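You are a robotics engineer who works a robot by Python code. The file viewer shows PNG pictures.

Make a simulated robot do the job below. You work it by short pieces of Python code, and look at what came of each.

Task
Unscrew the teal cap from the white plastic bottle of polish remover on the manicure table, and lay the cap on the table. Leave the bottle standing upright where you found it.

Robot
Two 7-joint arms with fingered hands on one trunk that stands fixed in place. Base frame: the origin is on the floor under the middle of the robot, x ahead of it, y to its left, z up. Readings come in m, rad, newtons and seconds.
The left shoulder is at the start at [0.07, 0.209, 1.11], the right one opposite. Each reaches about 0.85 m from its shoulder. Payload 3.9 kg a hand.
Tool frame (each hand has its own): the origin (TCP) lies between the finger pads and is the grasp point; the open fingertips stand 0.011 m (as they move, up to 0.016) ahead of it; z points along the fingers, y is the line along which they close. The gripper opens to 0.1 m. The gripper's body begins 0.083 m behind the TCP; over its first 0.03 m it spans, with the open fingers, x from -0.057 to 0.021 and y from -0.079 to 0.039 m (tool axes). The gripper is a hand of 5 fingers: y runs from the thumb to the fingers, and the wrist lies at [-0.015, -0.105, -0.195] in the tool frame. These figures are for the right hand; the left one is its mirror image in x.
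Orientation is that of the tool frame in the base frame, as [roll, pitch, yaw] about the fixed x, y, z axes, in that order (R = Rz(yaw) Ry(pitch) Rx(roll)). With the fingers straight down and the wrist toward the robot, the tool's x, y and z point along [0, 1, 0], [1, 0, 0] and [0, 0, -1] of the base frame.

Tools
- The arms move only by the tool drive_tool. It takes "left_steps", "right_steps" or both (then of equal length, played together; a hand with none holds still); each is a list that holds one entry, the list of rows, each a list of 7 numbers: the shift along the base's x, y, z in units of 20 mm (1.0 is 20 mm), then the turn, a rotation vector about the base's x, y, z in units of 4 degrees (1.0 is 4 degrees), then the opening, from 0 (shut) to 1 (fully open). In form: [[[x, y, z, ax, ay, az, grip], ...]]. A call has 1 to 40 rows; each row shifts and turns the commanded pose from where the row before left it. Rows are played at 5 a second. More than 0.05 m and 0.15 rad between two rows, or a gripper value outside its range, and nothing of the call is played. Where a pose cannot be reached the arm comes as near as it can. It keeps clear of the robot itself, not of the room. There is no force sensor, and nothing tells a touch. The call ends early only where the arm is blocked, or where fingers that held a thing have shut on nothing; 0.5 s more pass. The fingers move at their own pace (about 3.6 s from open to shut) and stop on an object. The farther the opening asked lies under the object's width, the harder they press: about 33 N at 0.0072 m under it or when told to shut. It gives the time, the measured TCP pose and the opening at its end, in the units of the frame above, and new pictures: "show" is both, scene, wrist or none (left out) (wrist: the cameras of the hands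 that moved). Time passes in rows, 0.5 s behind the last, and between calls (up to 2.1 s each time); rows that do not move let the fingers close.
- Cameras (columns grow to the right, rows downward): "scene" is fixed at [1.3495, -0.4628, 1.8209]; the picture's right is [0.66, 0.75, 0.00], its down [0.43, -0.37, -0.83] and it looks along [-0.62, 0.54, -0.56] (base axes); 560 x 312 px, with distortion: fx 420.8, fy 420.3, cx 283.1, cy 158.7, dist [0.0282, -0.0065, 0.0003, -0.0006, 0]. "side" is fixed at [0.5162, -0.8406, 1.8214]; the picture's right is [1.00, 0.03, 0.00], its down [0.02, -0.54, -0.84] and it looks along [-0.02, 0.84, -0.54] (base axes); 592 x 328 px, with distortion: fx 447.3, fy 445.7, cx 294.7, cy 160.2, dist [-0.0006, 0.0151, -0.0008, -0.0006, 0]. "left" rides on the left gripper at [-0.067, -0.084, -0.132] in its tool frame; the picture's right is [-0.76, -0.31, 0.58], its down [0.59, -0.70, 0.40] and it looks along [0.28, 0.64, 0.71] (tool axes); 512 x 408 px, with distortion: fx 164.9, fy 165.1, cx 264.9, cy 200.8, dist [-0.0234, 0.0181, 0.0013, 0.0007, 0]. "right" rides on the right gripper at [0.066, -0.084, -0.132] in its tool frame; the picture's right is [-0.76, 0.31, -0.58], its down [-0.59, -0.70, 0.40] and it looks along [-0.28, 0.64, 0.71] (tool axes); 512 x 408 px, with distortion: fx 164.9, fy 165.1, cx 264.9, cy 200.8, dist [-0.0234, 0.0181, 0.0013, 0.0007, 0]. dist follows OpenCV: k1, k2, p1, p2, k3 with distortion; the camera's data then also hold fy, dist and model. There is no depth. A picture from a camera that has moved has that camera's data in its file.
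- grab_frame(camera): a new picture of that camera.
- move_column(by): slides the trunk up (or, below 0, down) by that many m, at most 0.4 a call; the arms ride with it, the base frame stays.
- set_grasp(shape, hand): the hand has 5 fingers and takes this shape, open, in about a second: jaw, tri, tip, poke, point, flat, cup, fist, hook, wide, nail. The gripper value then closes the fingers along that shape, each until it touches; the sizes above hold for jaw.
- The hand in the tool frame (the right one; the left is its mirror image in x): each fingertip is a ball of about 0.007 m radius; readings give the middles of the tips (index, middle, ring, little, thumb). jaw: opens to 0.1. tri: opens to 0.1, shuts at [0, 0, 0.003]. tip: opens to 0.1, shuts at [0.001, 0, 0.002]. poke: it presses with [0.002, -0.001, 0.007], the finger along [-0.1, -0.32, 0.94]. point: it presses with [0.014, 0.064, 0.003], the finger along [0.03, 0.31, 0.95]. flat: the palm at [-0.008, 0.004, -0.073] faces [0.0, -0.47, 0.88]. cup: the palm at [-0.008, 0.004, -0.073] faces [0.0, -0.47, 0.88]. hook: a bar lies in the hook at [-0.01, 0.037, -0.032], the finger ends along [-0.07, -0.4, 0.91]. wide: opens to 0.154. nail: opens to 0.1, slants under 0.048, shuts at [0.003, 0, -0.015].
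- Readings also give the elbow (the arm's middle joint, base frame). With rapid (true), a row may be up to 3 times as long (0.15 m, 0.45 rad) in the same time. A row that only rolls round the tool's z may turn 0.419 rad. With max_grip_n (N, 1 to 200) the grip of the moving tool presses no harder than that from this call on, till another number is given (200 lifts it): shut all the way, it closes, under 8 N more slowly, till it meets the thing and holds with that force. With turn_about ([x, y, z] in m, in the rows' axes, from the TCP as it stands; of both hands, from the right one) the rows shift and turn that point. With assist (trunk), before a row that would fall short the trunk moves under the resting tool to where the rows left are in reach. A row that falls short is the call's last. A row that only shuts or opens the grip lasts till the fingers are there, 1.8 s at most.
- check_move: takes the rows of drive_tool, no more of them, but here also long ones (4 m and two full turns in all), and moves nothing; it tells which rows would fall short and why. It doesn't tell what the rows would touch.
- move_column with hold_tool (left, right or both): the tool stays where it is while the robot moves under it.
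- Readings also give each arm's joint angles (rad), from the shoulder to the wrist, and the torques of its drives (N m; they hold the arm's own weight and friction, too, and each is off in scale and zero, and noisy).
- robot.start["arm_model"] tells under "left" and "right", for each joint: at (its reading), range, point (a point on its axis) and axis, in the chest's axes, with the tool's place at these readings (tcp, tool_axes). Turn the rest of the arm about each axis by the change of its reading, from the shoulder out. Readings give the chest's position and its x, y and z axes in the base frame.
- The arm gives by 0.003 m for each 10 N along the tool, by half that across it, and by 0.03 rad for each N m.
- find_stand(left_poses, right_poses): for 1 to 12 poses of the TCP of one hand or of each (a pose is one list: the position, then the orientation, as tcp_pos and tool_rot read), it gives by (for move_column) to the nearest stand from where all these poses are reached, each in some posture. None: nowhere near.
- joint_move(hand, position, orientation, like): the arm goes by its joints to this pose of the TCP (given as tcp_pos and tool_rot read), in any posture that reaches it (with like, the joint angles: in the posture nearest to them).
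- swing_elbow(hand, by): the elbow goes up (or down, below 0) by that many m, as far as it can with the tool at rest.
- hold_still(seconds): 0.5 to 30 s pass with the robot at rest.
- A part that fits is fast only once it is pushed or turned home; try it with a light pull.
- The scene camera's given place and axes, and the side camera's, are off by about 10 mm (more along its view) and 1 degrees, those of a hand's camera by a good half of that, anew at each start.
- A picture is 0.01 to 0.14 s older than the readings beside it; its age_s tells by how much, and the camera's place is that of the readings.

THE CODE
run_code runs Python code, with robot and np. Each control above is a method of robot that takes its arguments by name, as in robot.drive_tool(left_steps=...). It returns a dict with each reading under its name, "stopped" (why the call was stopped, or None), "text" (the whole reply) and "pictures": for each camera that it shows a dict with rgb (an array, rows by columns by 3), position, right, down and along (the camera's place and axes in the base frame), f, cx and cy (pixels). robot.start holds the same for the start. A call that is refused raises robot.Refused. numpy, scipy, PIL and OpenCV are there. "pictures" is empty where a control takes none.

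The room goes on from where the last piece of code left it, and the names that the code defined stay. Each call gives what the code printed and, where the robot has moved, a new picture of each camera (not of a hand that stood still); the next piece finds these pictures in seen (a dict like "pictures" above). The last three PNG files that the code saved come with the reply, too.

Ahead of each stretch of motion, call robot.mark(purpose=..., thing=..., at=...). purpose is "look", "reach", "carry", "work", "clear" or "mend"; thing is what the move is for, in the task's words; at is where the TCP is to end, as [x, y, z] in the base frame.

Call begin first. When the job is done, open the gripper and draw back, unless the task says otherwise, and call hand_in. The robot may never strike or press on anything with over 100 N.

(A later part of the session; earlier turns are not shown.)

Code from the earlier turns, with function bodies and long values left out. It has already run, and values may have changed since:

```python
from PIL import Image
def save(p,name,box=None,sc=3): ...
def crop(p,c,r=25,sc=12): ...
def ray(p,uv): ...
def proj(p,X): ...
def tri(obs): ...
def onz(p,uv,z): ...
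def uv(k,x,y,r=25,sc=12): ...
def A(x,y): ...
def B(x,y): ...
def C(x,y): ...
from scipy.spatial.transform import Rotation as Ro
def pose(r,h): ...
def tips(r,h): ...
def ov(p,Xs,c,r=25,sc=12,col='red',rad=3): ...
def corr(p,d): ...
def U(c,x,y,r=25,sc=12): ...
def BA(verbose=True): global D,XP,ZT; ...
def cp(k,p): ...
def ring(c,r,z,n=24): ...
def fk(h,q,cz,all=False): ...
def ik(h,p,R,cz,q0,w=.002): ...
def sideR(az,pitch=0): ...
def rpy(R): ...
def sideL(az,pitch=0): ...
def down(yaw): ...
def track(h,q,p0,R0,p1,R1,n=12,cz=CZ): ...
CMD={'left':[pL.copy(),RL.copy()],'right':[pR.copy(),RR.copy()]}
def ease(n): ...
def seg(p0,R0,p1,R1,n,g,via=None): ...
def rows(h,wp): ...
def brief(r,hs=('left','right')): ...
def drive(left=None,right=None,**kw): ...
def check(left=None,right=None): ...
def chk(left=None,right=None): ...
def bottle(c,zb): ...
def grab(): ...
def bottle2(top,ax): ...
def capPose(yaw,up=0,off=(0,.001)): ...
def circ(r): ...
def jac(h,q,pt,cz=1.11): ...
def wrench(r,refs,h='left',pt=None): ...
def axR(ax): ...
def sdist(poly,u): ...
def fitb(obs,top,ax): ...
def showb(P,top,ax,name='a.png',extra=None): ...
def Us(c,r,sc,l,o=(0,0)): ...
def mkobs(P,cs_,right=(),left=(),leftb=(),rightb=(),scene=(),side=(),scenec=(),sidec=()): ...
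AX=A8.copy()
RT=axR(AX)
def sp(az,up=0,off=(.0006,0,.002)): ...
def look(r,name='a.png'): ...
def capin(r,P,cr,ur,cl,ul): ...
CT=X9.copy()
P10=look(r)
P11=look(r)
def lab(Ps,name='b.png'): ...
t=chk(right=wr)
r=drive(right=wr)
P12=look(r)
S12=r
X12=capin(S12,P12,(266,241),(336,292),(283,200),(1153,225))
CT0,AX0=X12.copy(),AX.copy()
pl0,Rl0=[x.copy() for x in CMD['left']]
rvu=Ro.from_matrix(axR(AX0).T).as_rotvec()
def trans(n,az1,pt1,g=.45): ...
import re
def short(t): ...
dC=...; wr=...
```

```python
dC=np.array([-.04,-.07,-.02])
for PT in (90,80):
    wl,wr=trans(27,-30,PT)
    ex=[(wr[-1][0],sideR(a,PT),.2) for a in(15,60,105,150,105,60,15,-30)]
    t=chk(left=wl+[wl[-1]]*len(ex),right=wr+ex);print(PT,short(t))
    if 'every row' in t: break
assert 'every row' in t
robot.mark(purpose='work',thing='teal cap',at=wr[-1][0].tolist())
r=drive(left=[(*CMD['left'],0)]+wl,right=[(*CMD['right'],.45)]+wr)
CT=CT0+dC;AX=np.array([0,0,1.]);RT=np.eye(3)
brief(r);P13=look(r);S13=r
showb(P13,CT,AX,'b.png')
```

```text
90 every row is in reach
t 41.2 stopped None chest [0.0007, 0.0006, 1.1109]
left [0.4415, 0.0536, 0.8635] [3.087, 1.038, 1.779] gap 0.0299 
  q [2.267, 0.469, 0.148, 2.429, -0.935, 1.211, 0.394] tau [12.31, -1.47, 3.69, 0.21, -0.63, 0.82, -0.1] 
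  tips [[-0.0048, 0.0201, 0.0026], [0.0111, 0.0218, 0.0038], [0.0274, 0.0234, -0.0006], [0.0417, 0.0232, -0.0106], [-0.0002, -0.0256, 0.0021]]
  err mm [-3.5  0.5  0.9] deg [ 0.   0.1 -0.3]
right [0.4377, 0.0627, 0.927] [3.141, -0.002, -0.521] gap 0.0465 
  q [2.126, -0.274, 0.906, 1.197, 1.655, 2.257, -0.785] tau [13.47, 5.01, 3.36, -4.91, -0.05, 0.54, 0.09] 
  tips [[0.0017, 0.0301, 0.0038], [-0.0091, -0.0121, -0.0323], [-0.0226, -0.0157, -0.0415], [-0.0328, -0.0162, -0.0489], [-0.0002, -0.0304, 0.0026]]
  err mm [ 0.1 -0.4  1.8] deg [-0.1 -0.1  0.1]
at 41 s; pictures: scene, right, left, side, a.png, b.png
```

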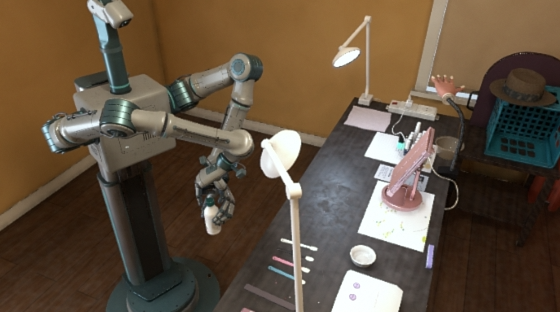

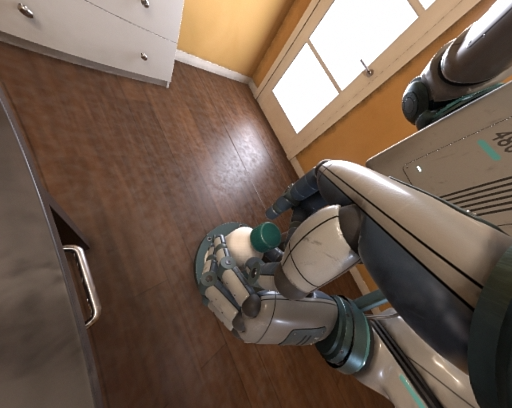

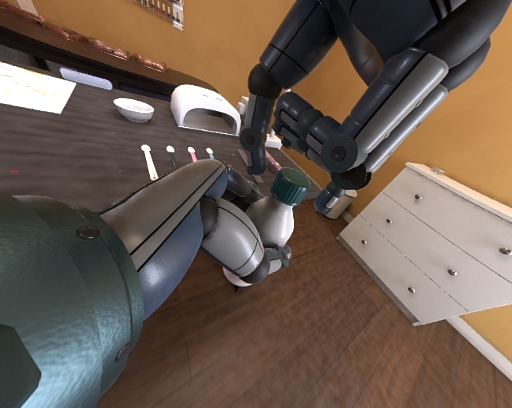

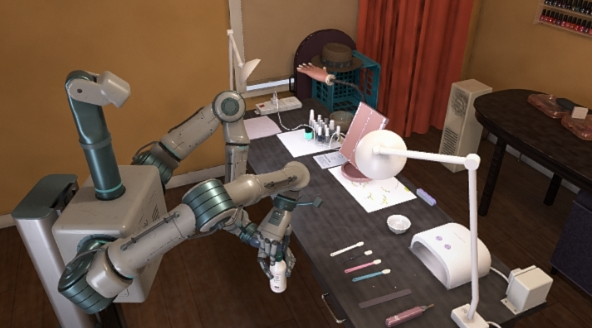

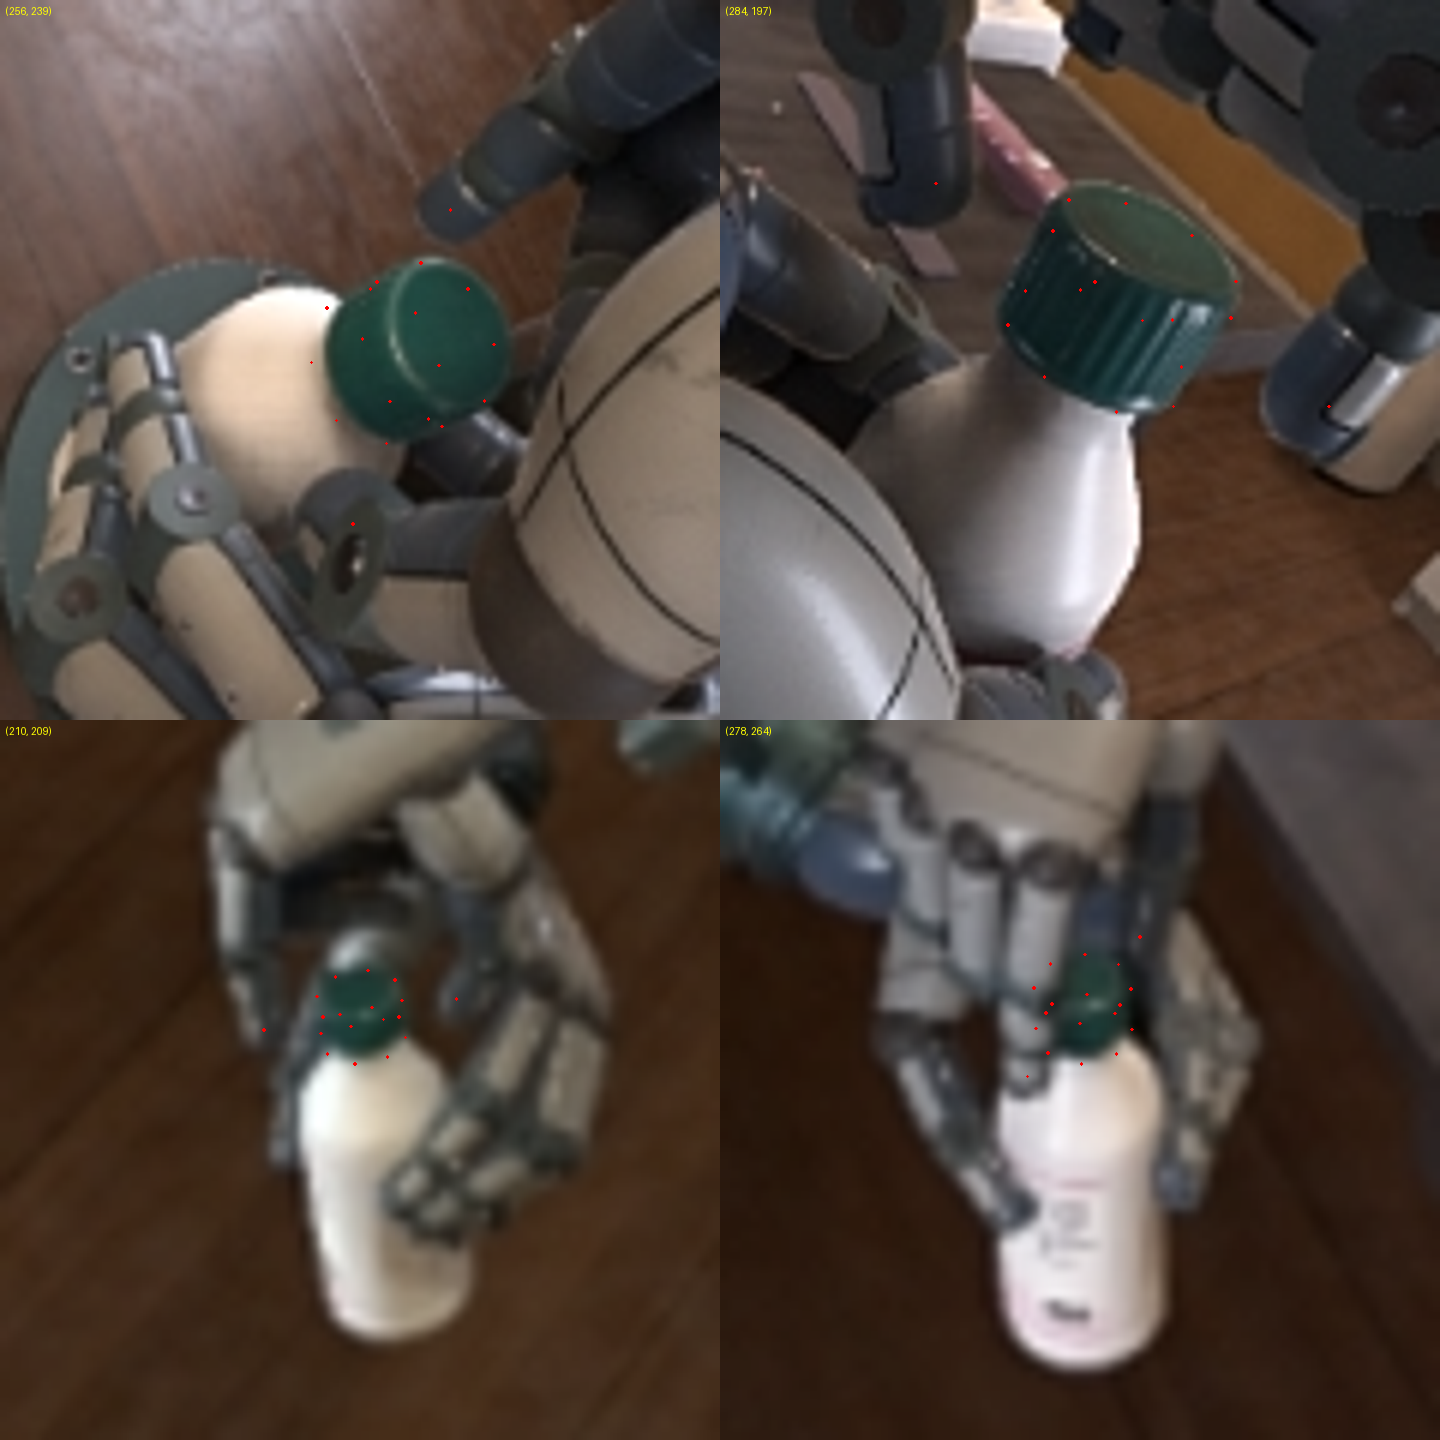

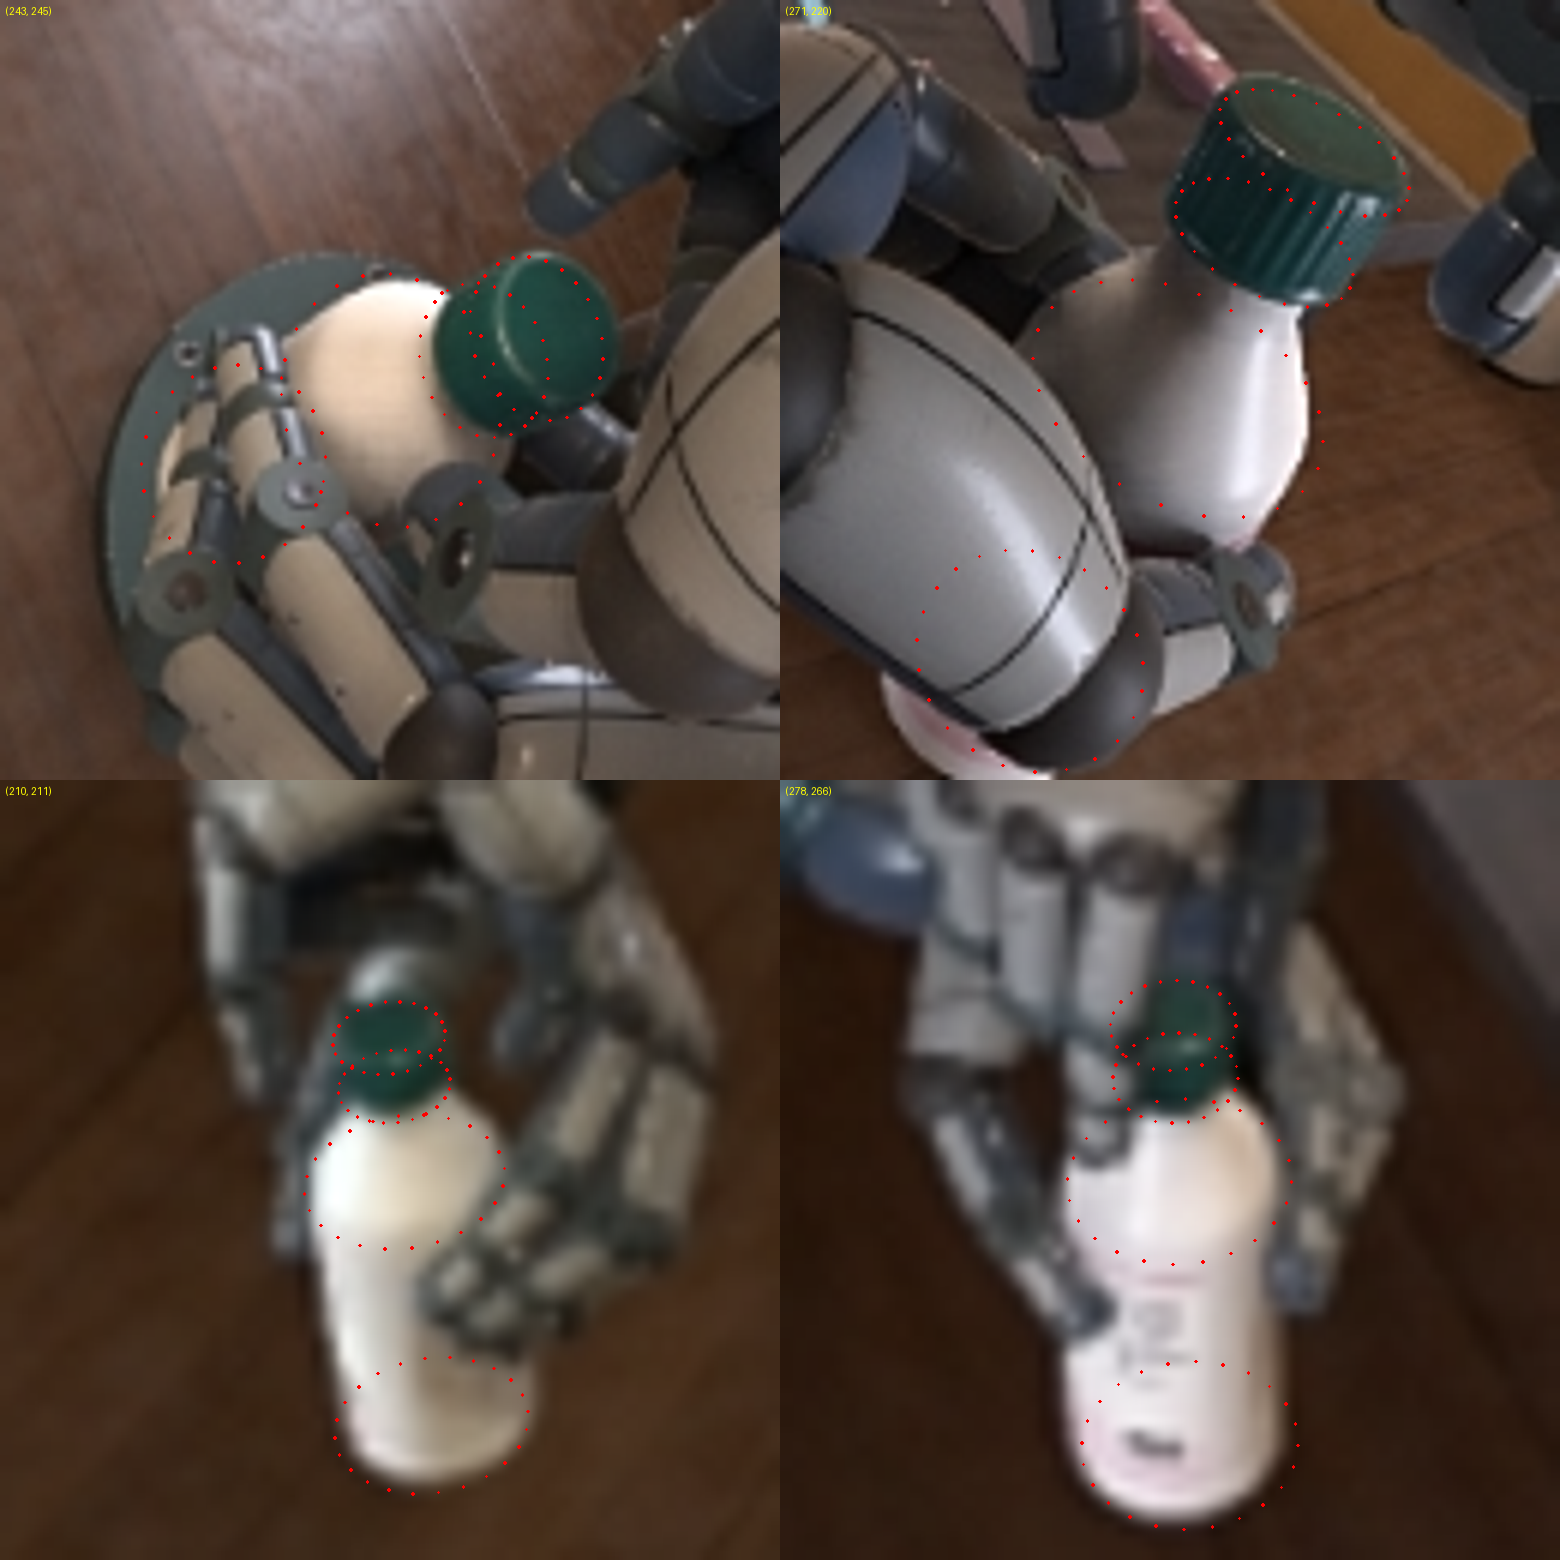

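```python
X13=capin(S13,P13,(256,239),(451,339),(284,197),(1147,245))
assert np.linalg.norm(X13-CT)<.004
CT=X13.copy()
def tp(yaw,up=0):
    R=down(yaw);return CT+AX*(up-.008)-R@np.array([.0005,0,.003]),R
def stroke(y0,y1,u0,u1,g,n=11): return [(*tp(y0+(y1-y0)*s,u0+(u1-u0)*s),g) for s in ease(n)]
robot.mark(purpose='work',thing='teal cap',at=tp(150,.0025)[0].tolist())
r=drive(right=[(*tp(-30),.36),(*tp(-30),0),(*tp(-30),0)],max_grip_n=14);brief(r,['right'])
P14=look(r,'c.png')
T=np.array(r['right_fingertips'])
if r['right_finger_gap']>.017 and abs(T[[0,4],0]).max()<.004:
    r=drive(right=stroke(-30,150,0,.0025,0,12));brief(r);P15=look(r);S15=r
    def lab(Ps,name='b.png'):
        def g(x): return (255*(x/255.)**.6).astype(np.uint8)
        Image.fromarray(np.vstack([np.hstack([crop(P['side'],(278,269),25,10) for P in Ps]),np.hstack([g(crop(P['left'],(280,205),50,5)) for P in Ps]),np.hstack([g(crop(P['right'],(265,236),25,10)) for P in Ps])])).save(name)
    lab([P13,P14,P15])
```

```text
top [0.4365 0.0637 0.9327] [array([-0.2,  0.8]), array([ 1.1, -0. ])] mid in tool [-0.0016 -0.0003  0.0028] from tips: fwd,side,up [-0.0024 -0.0001  0.0004]
t 43.3 stopped None chest [0.0007, 0.0005, 1.1109]
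right [0.4363, 0.0622, 0.9276] [3.138, -0.002, -0.519] gap 0.0232 
  q [2.133, -0.271, 0.911, 1.206, 1.656, 2.258, -0.784] tau [14.31, 5.14, 3.86, -5.19, -0.11, 0.53, 0.1] 
  tips [[-0.0003, 0.0171, 0.0039], [-0.0088, -0.0141, -0.0407], [-0.0243, -0.0189, -0.0484], [-0.0317, -0.0181, -0.0576], [0.0001, -0.0189, 0.0025]]
  err mm [ 0.3 -1.8 -0.1] deg [-0.2  0.   0.3]
t 46.1 stopped None chest [0.0008, 0.0003, 1.1109]
left [0.4418, 0.0536, 0.8636] [3.089, 1.041, 1.782] gap 0.0298 
  q [2.269, 0.471, 0.148, 2.429, -0.937, 1.21, 0.398] tau [12.03, -1.91, 4.06, 0.85, -0.86, 0.48, -0.16] 
  tips [[-0.0078, 0.0193, 0.0028], [0.0111, 0.0218, 0.0038], [0.0274, 0.0234, -0.0006], [0.0417, 0.0232, -0.0106], [-0.0002, -0.0256, 0.0021]]
  err mm [-3.2  0.5  1. ] deg [-0.1  0.1 -0.3]
right [0.4368, 0.0631, 0.9308] [3.138, 0.002, 2.621] gap 0.0223 
  q [2.199, 0.522, 1.011, 2.079, 1.496, 0.628, -2.819] tau [12.03, 1.19, 6.9, -3.35, -0.46, -0.83, 0.1] 
  tips [[0.0004, 0.0163, 0.0032], [-0.0073, -0.0147, -0.0489], [-0.023, -0.0186, -0.0545], [-0.0321, -0.0172, -0.0628], [0.0013, -0.0198, 0.0027]]
  err mm [-0.1 -0.4  0.6] deg [ 0.1 -0.2  0.2]
at 46 s; pictures: scene, right, side, c.png, a.png, b.png
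```

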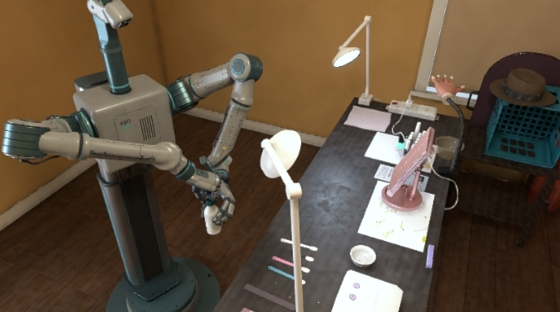

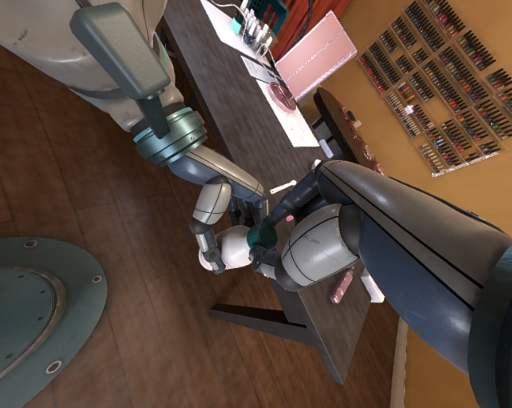

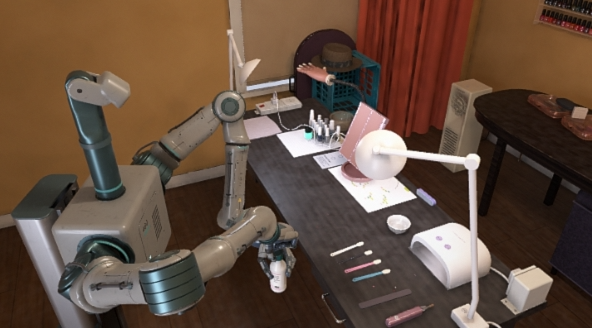

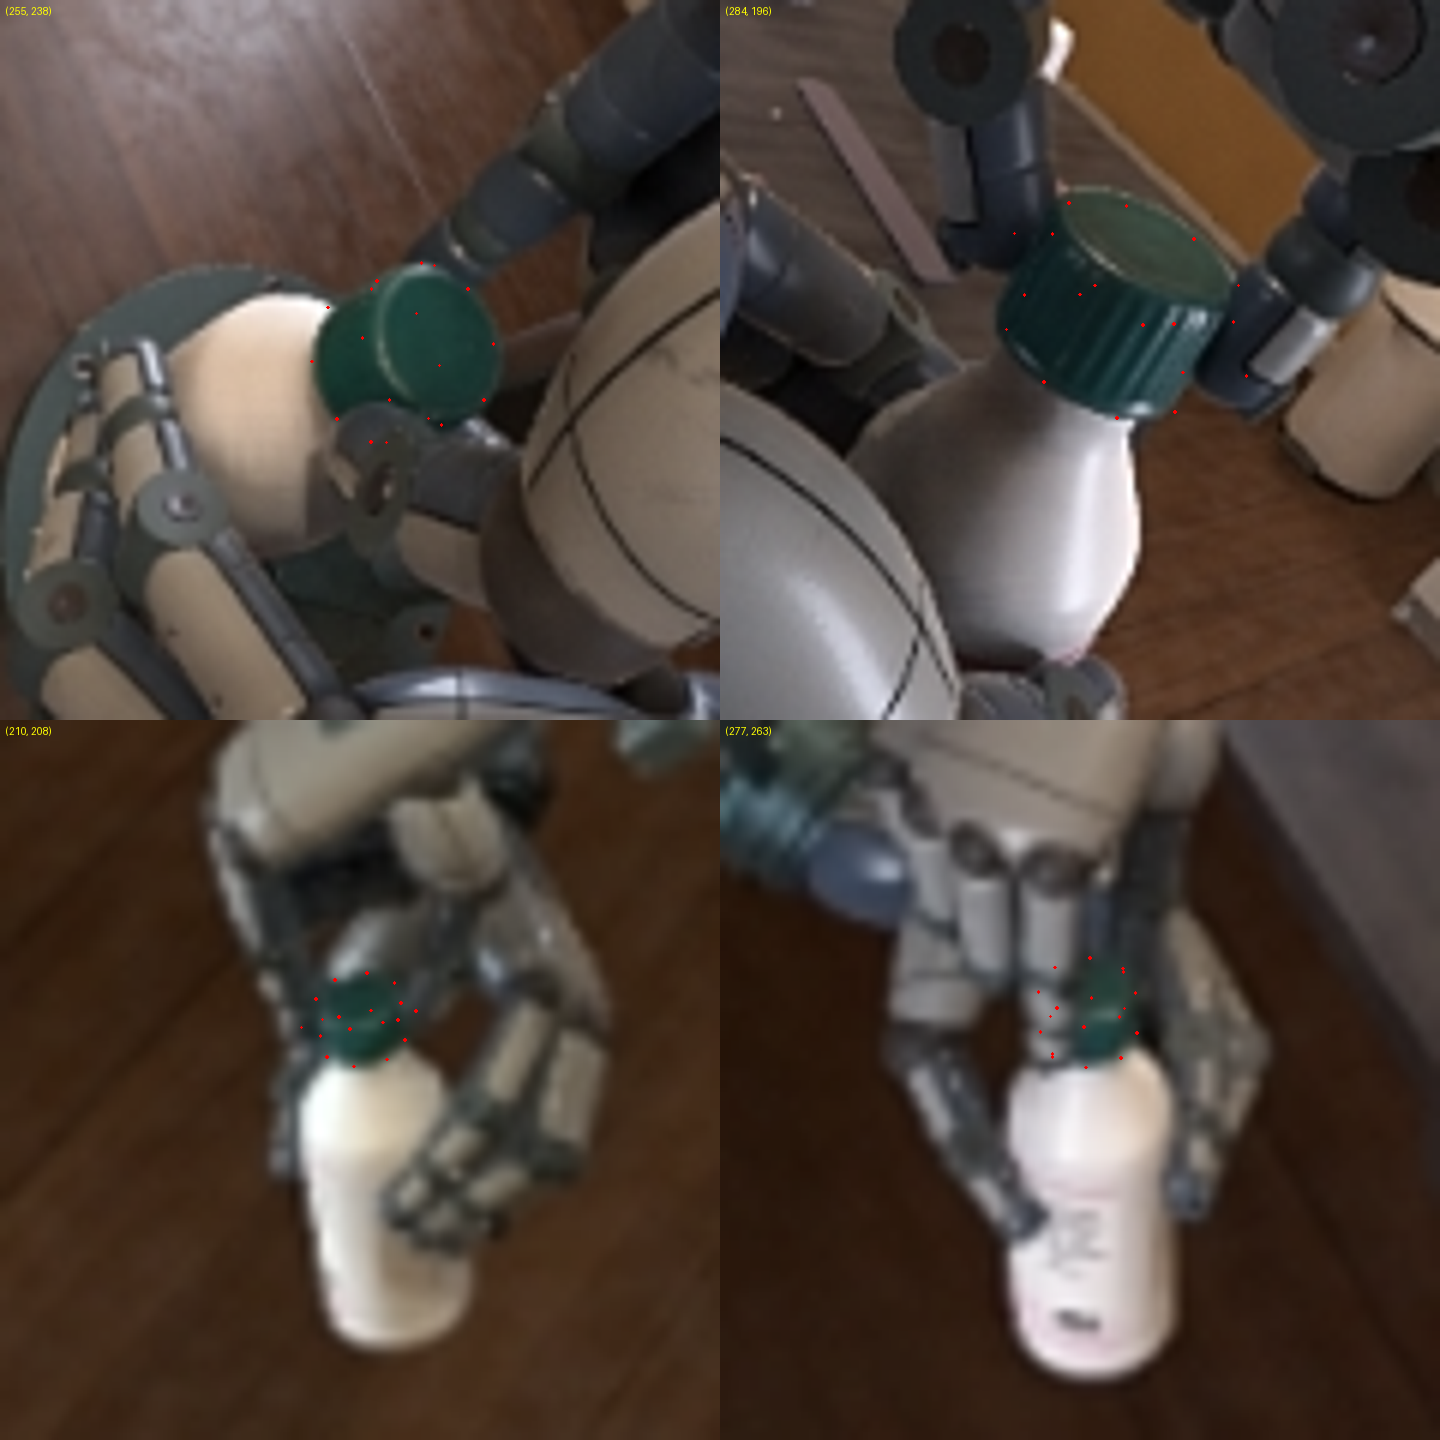

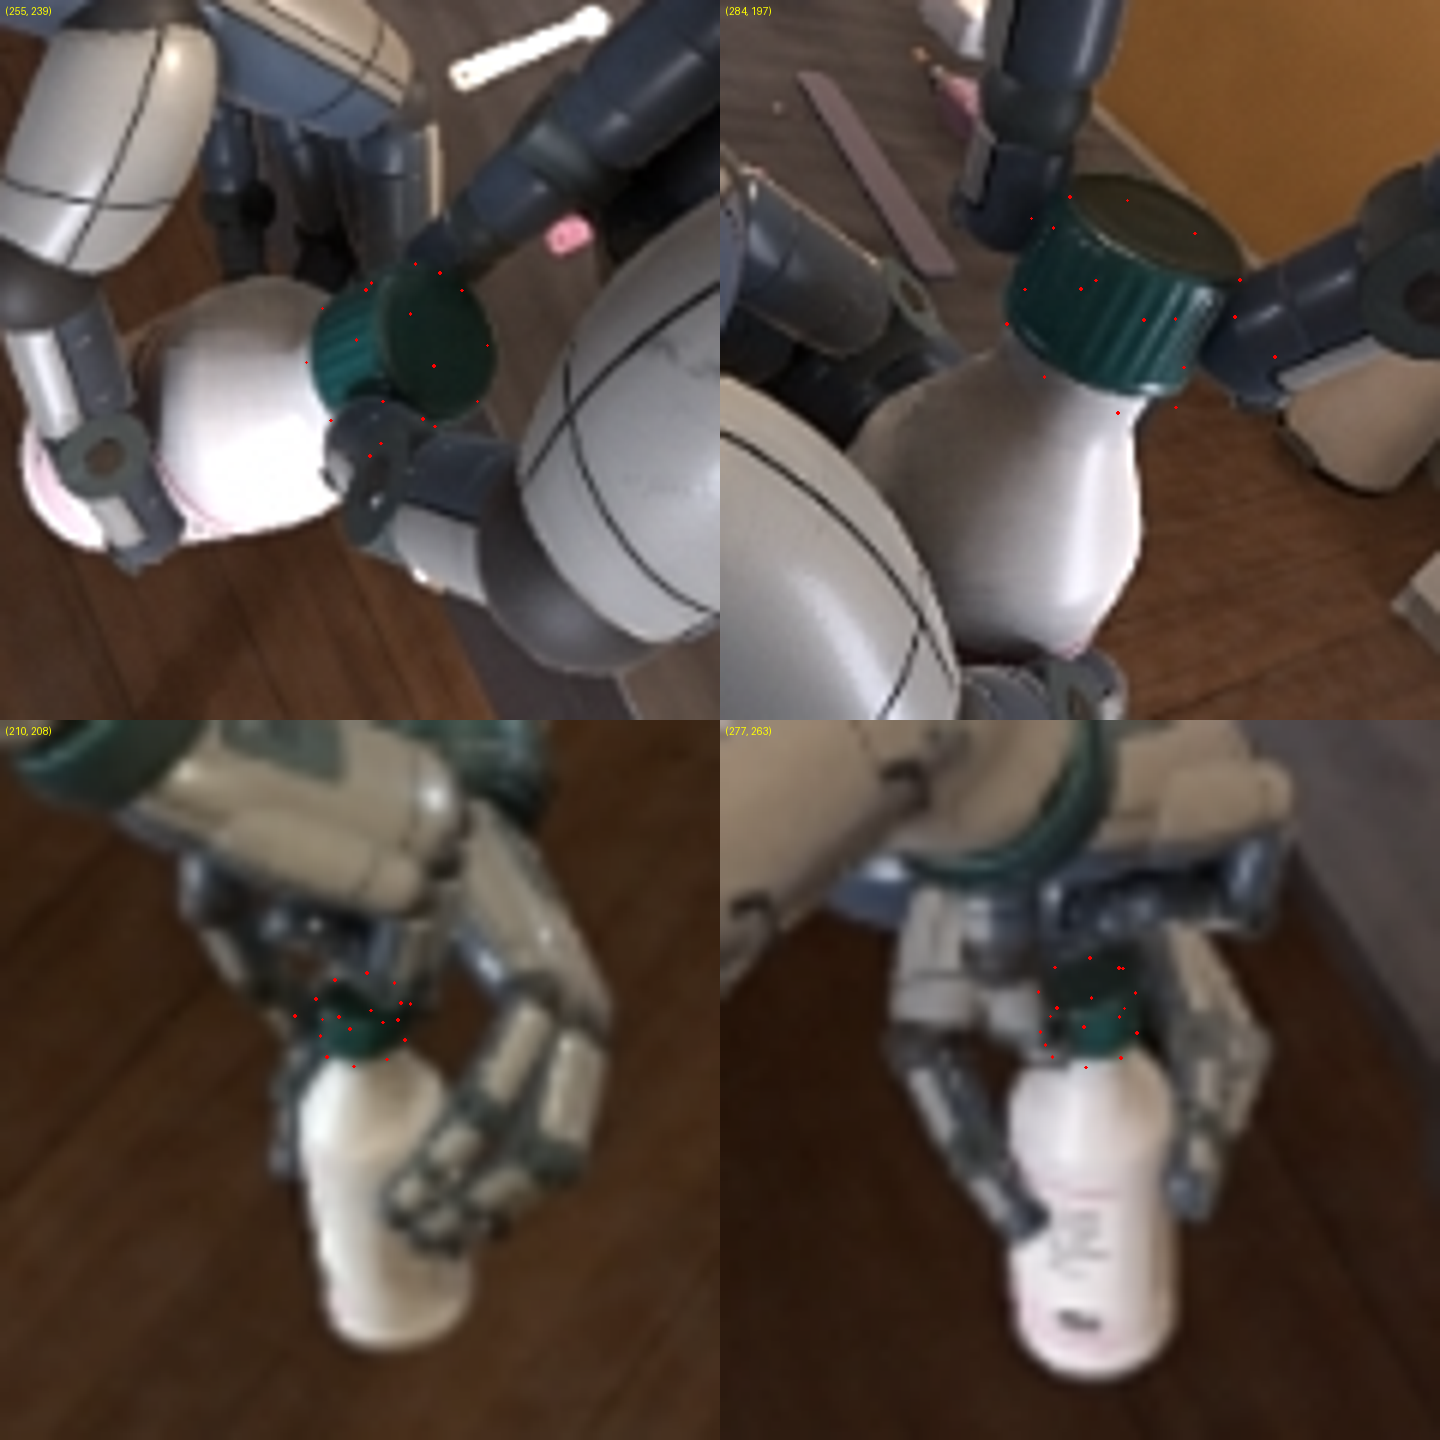

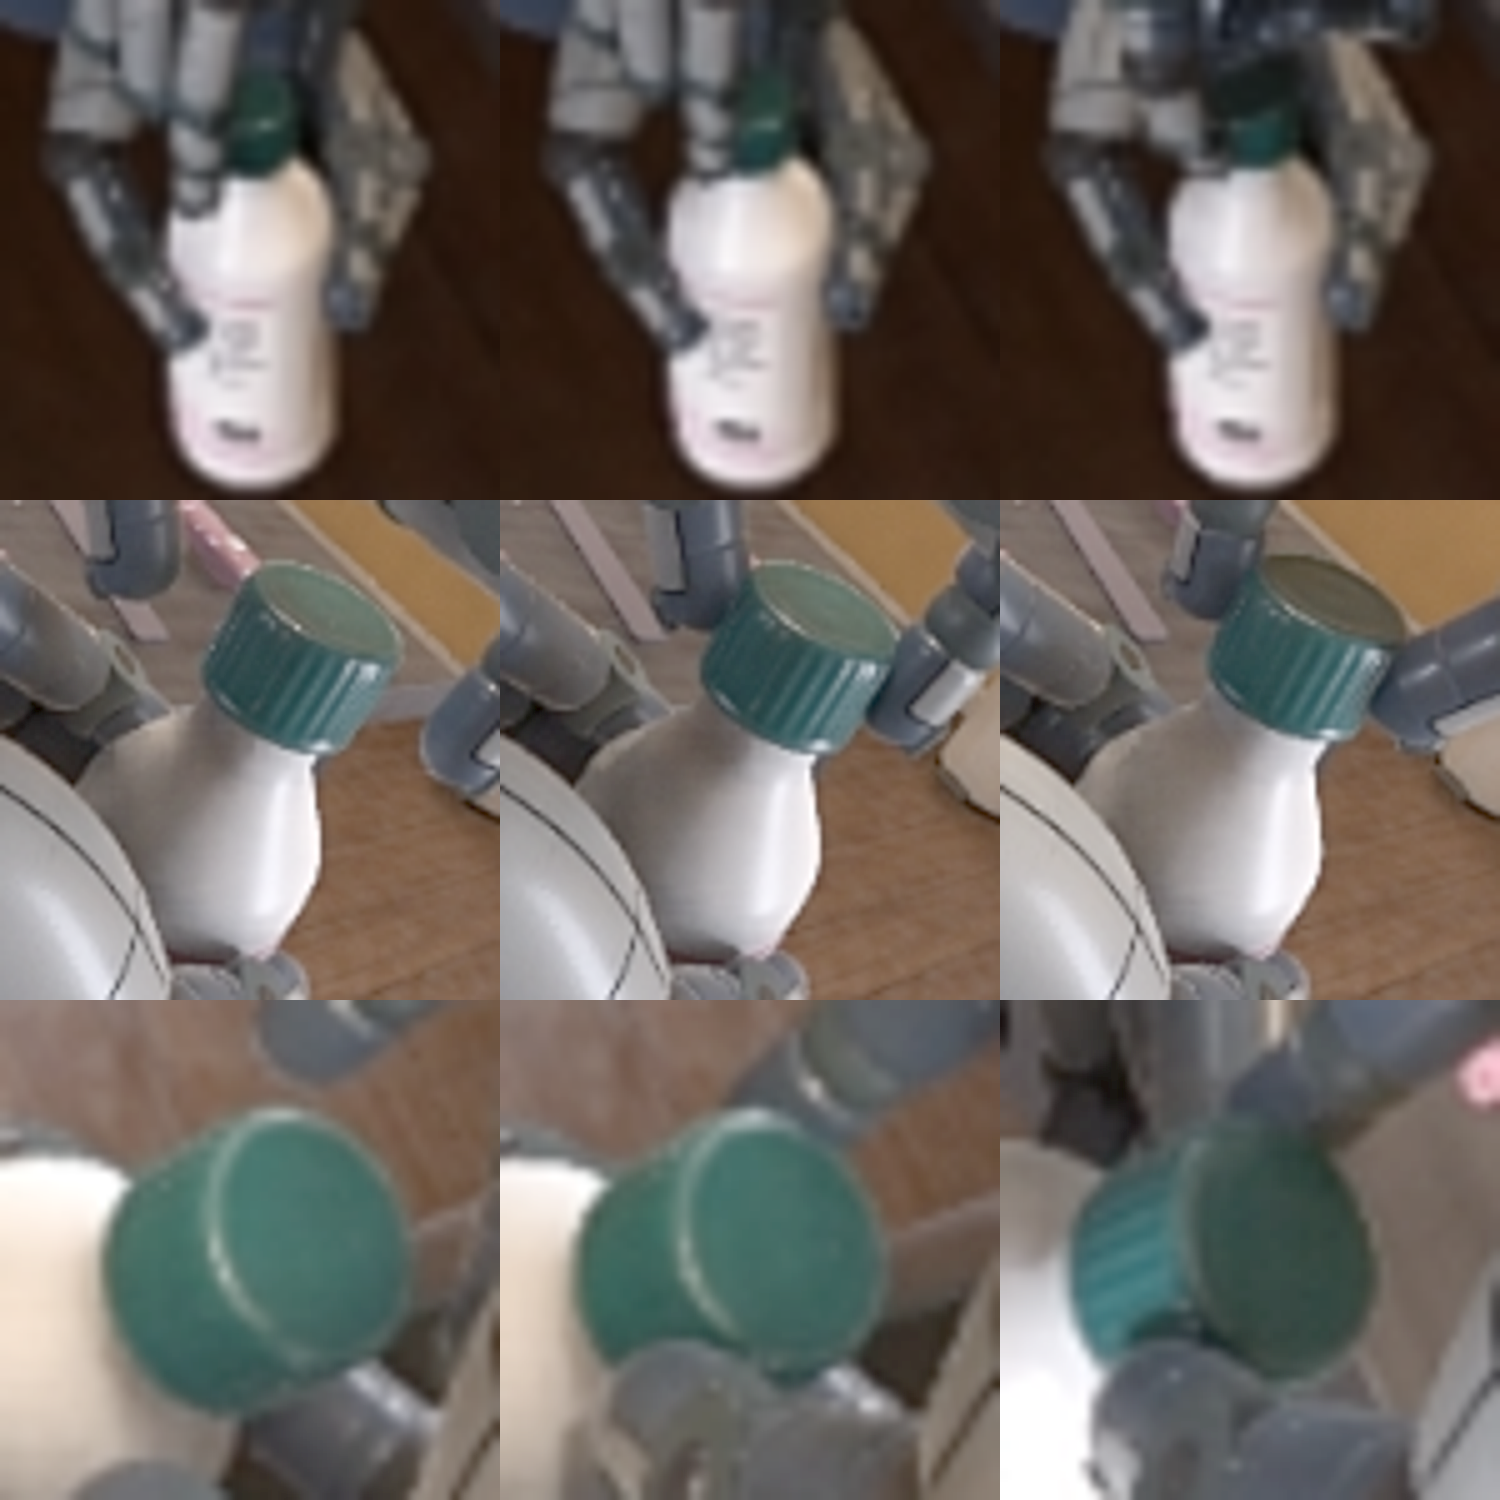

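```python
X15=capin(S15,P15,(255,239),(436,343),(284,197),(1154,233))
def cycle(u0,u1):
    p0,R0=CMD['right'];ucur=p0[2]-tp(150)[0][2]
    robot.mark(purpose='work',thing='teal cap',at=tp(150,u1)[0].tolist())
    w=[(p0,R0,.42)]+stroke(150,-30,ucur,u0,.42,11)
    w+=[(*tp(-30,u0),0)]*2
    w2=stroke(-30,150,u0,u1,0,12)
    t=chk(right=w+w2);print(t);assert 'every row' in t
    r=drive(right=w);brief(r,['right']);Pa=grab()
    T=np.array(r['right_fingertips'])
    assert not r['stopped'] and r['right_finger_gap']>.017 and abs(T[[0,4],0]).max()<.004
    r=drive(right=w2);brief(r);return r,Pa,look(r)
S17,P16,P17=cycle(.0012,.0048)
lab([P15,P16,P17])
```

```text
top [0.4377 0.0636 0.9335] [array([ 0.4, -0.4]), array([0.2, 0.7])] mid in tool [-0.0006  0.0009  0.0058] from tips: fwd,side,up [-0.0014  0.0026 -0.0029]
every row is in reach
t 51.4 stopped None chest [0.0007, 0.0005, 1.1109]
right [0.4356, 0.0632, 0.9293] [-3.142, -0.003, -0.525] gap 0.0248 
  q [2.14, -0.274, 0.906, 1.206, 1.67, 2.253, -0.78] tau [13.82, 5.19, 3.68, -4.79, -0.14, 0.5, 0.09] 
  tips [[-0.0002, 0.0184, 0.0038], [-0.0077, -0.0152, -0.0404], [-0.0237, -0.0193, -0.0477], [-0.032, -0.018, -0.0581], [-0.0002, -0.0165, 0.0011]]
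  err mm [-0.4 -0.8  0.4] deg [-0.1 -0.1 -0.1]
t 54.3 stopped None chest [0.0007, 0.0005, 1.1109]
left [0.4414, 0.0537, 0.8637] [3.088, 1.044, 1.782] gap 0.0312 
  q [2.267, 0.473, 0.148, 2.429, -0.939, 1.211, 0.398] tau [12.09, -1.58, 3.84, 0.64, -0.76, 0.73, -0.2] 
  tips [[-0.0063, 0.0187, 0.0033], [0.0114, 0.0217, 0.0031], [0.0274, 0.0234, -0.0006], [0.0417, 0.0232, -0.0106], [0.0, -0.0254, 0.0015]]
  err mm [-3.6  0.6  1.1] deg [-0.3  0.1 -0.2]
right [0.4372, 0.0629, 0.9329] [3.14, 0.003, 2.621] gap 0.0243 
  q [2.218, 0.515, 1.002, 2.077, 1.522, 0.623, -2.827] tau [12.02, 0.98, 7.47, -3.42, -0.17, -0.63, 0.1] 
  tips [[0.0, 0.0181, 0.0046], [-0.0071, -0.0162, -0.0488], [-0.0228, -0.0202, -0.0539], [-0.0328, -0.0171, -0.0634], [-0.0003, -0.0181, 0.002]]
  err mm [ 0.3 -0.6  0.4] deg [-0.  -0.2  0.2]
at 54 s; pictures: scene, right, side, a.png, b.png
```

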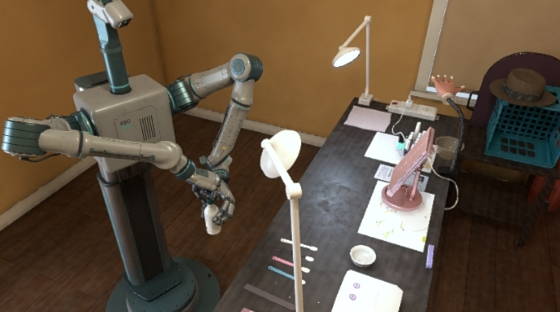

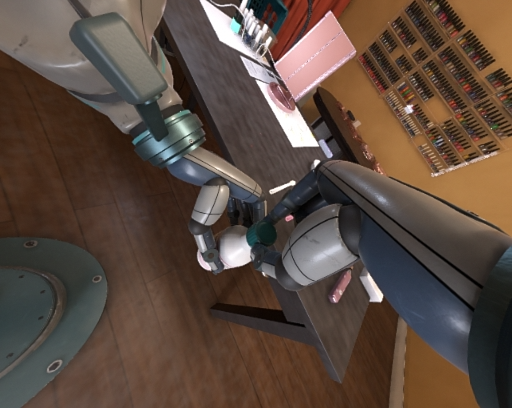

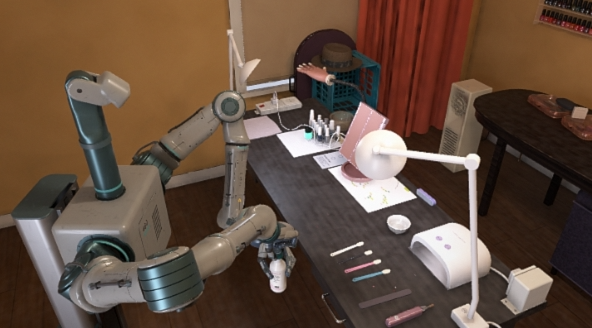

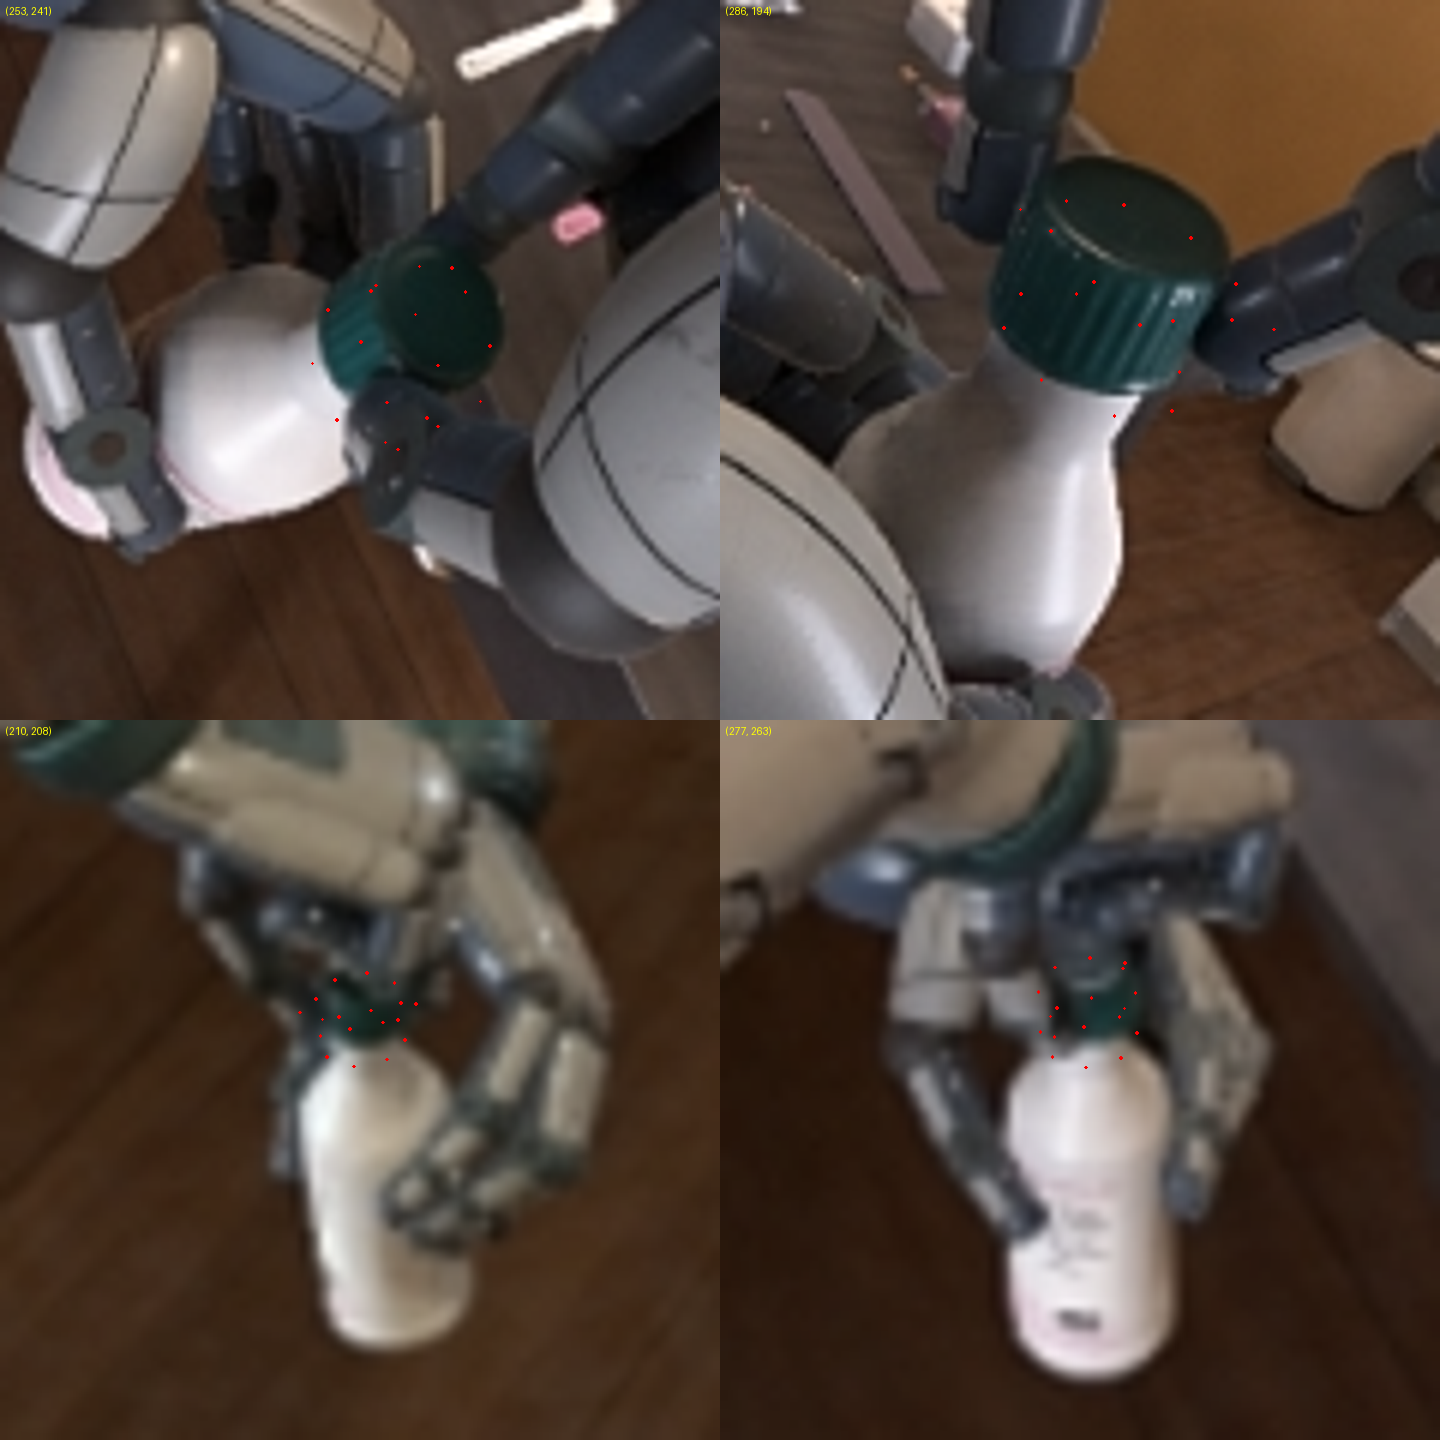

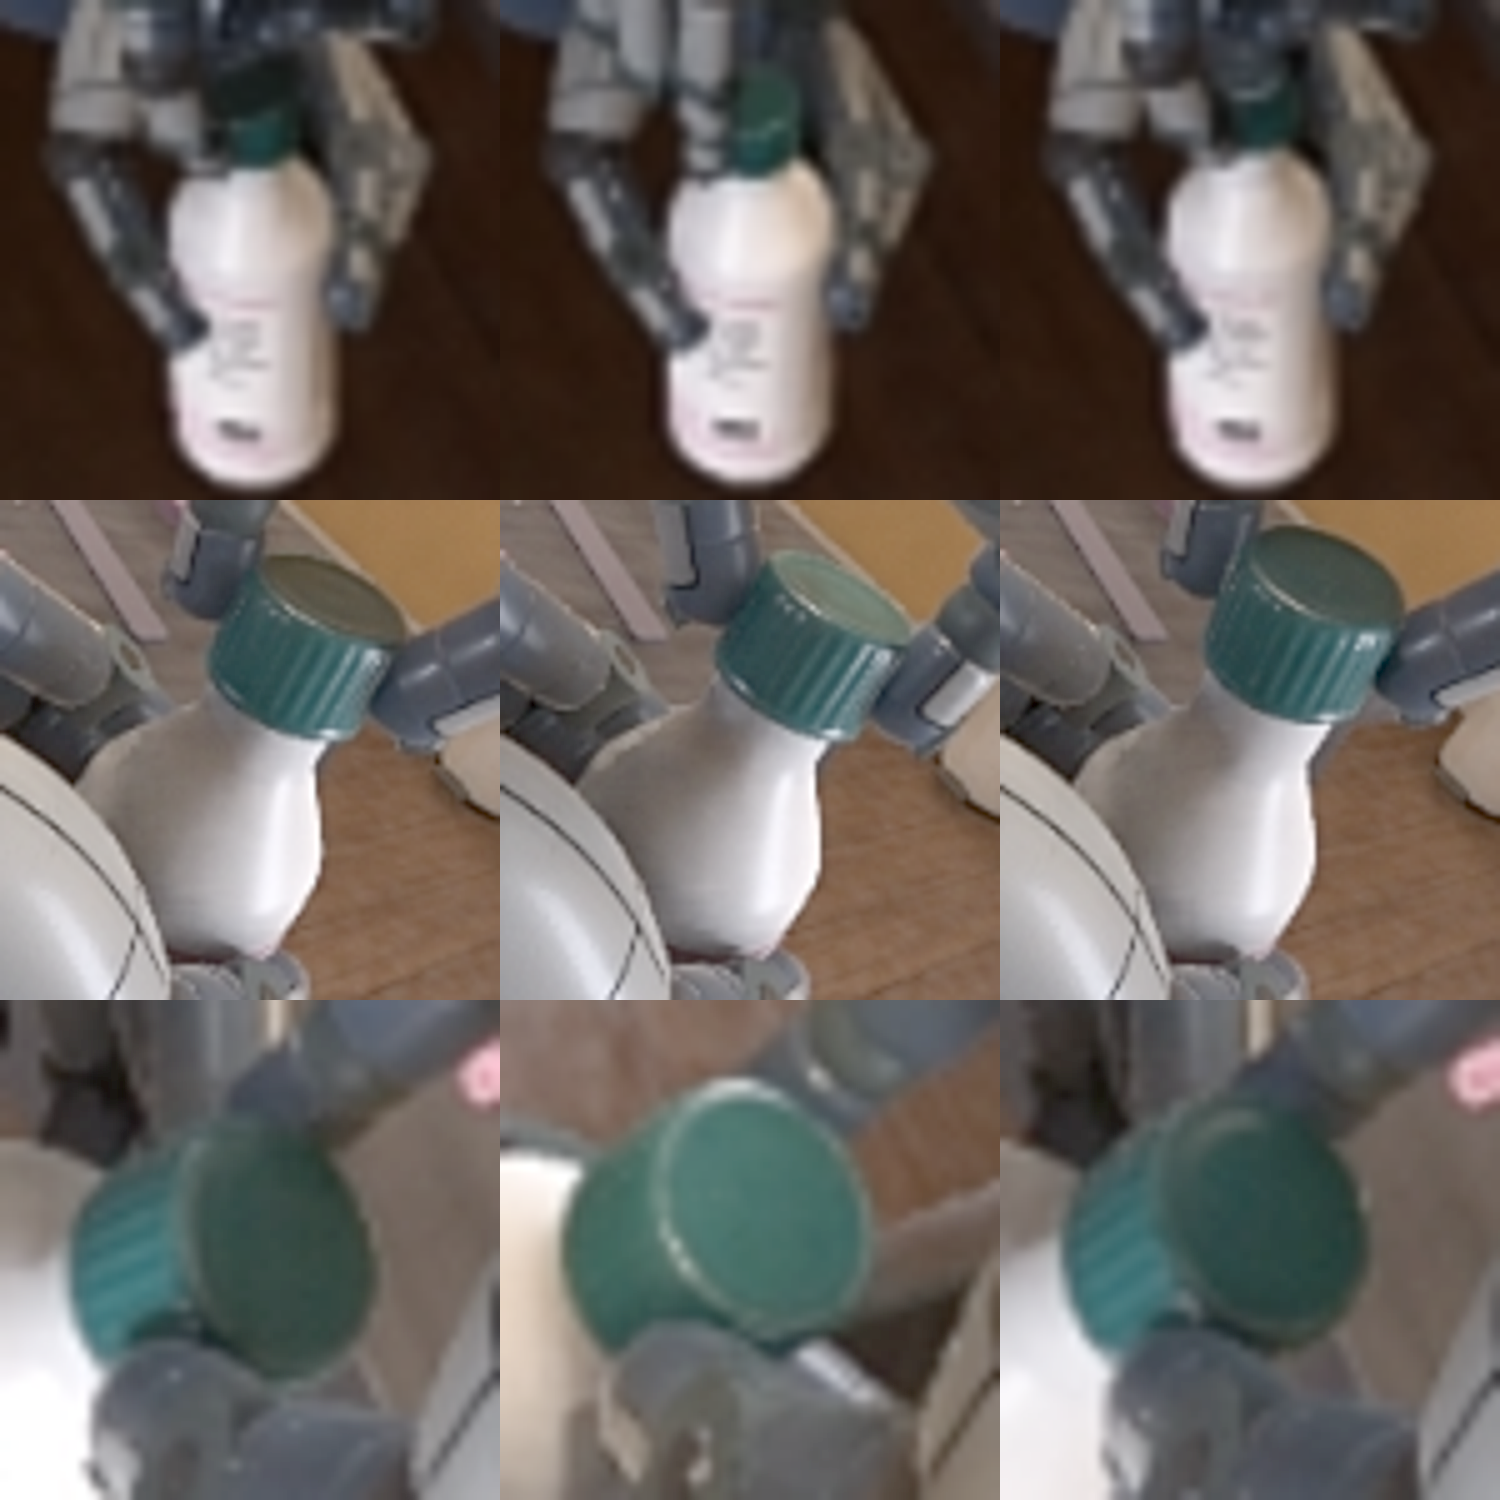

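```python
p0,R0=CMD['right']
robot.mark(purpose='carry',thing='teal cap',at=(p0+[0,0,.03]).tolist())
r=drive(right=[(p0+[0,0,d],R0,0) for d in(.002,.005,.009,.015,.023,.03)]);brief(r);S18=r
P18=look(r);showb(P18,CT,AX,'b.png')
```

```text
t 56.0 stopped None chest [0.0008, 0.0005, 1.1109]
left [0.4416, 0.0537, 0.8633] [3.09, 1.039, 1.782] gap 0.0312 
  q [2.267, 0.471, 0.148, 2.429, -0.935, 1.211, 0.394] tau [12.32, -1.87, 3.91, 0.13, -0.64, 0.75, -0.08] 
  tips [[-0.0063, 0.0187, 0.0033], [0.0114, 0.0217, 0.0031], [0.0274, 0.0234, -0.0006], [0.0417, 0.0232, -0.0106], [0.0, -0.0254, 0.0015]]
  err mm [-3.4  0.6  0.7] deg [-0.   0.2 -0.3]
right [0.4367, 0.064, 0.9629] [-3.141, 0.003, 2.617] gap 0.0243 
  q [2.251, 0.539, 1.054, 2.066, 1.602, 0.696, -2.913] tau [12.27, 0.89, 6.82, -3.78, -0.18, -0.53, 0.07] 
  tips [[0.0001, 0.0187, 0.0043], [-0.0071, -0.0162, -0.0488], [-0.0228, -0.0202, -0.0539], [-0.0328, -0.0171, -0.0634], [-0.0003, -0.0181, 0.002]]
  err mm [-0.2  0.5  0.4] deg [-0.1 -0.1 -0.1]
at 56 s; pictures: scene, right, side, a.png, b.png
```

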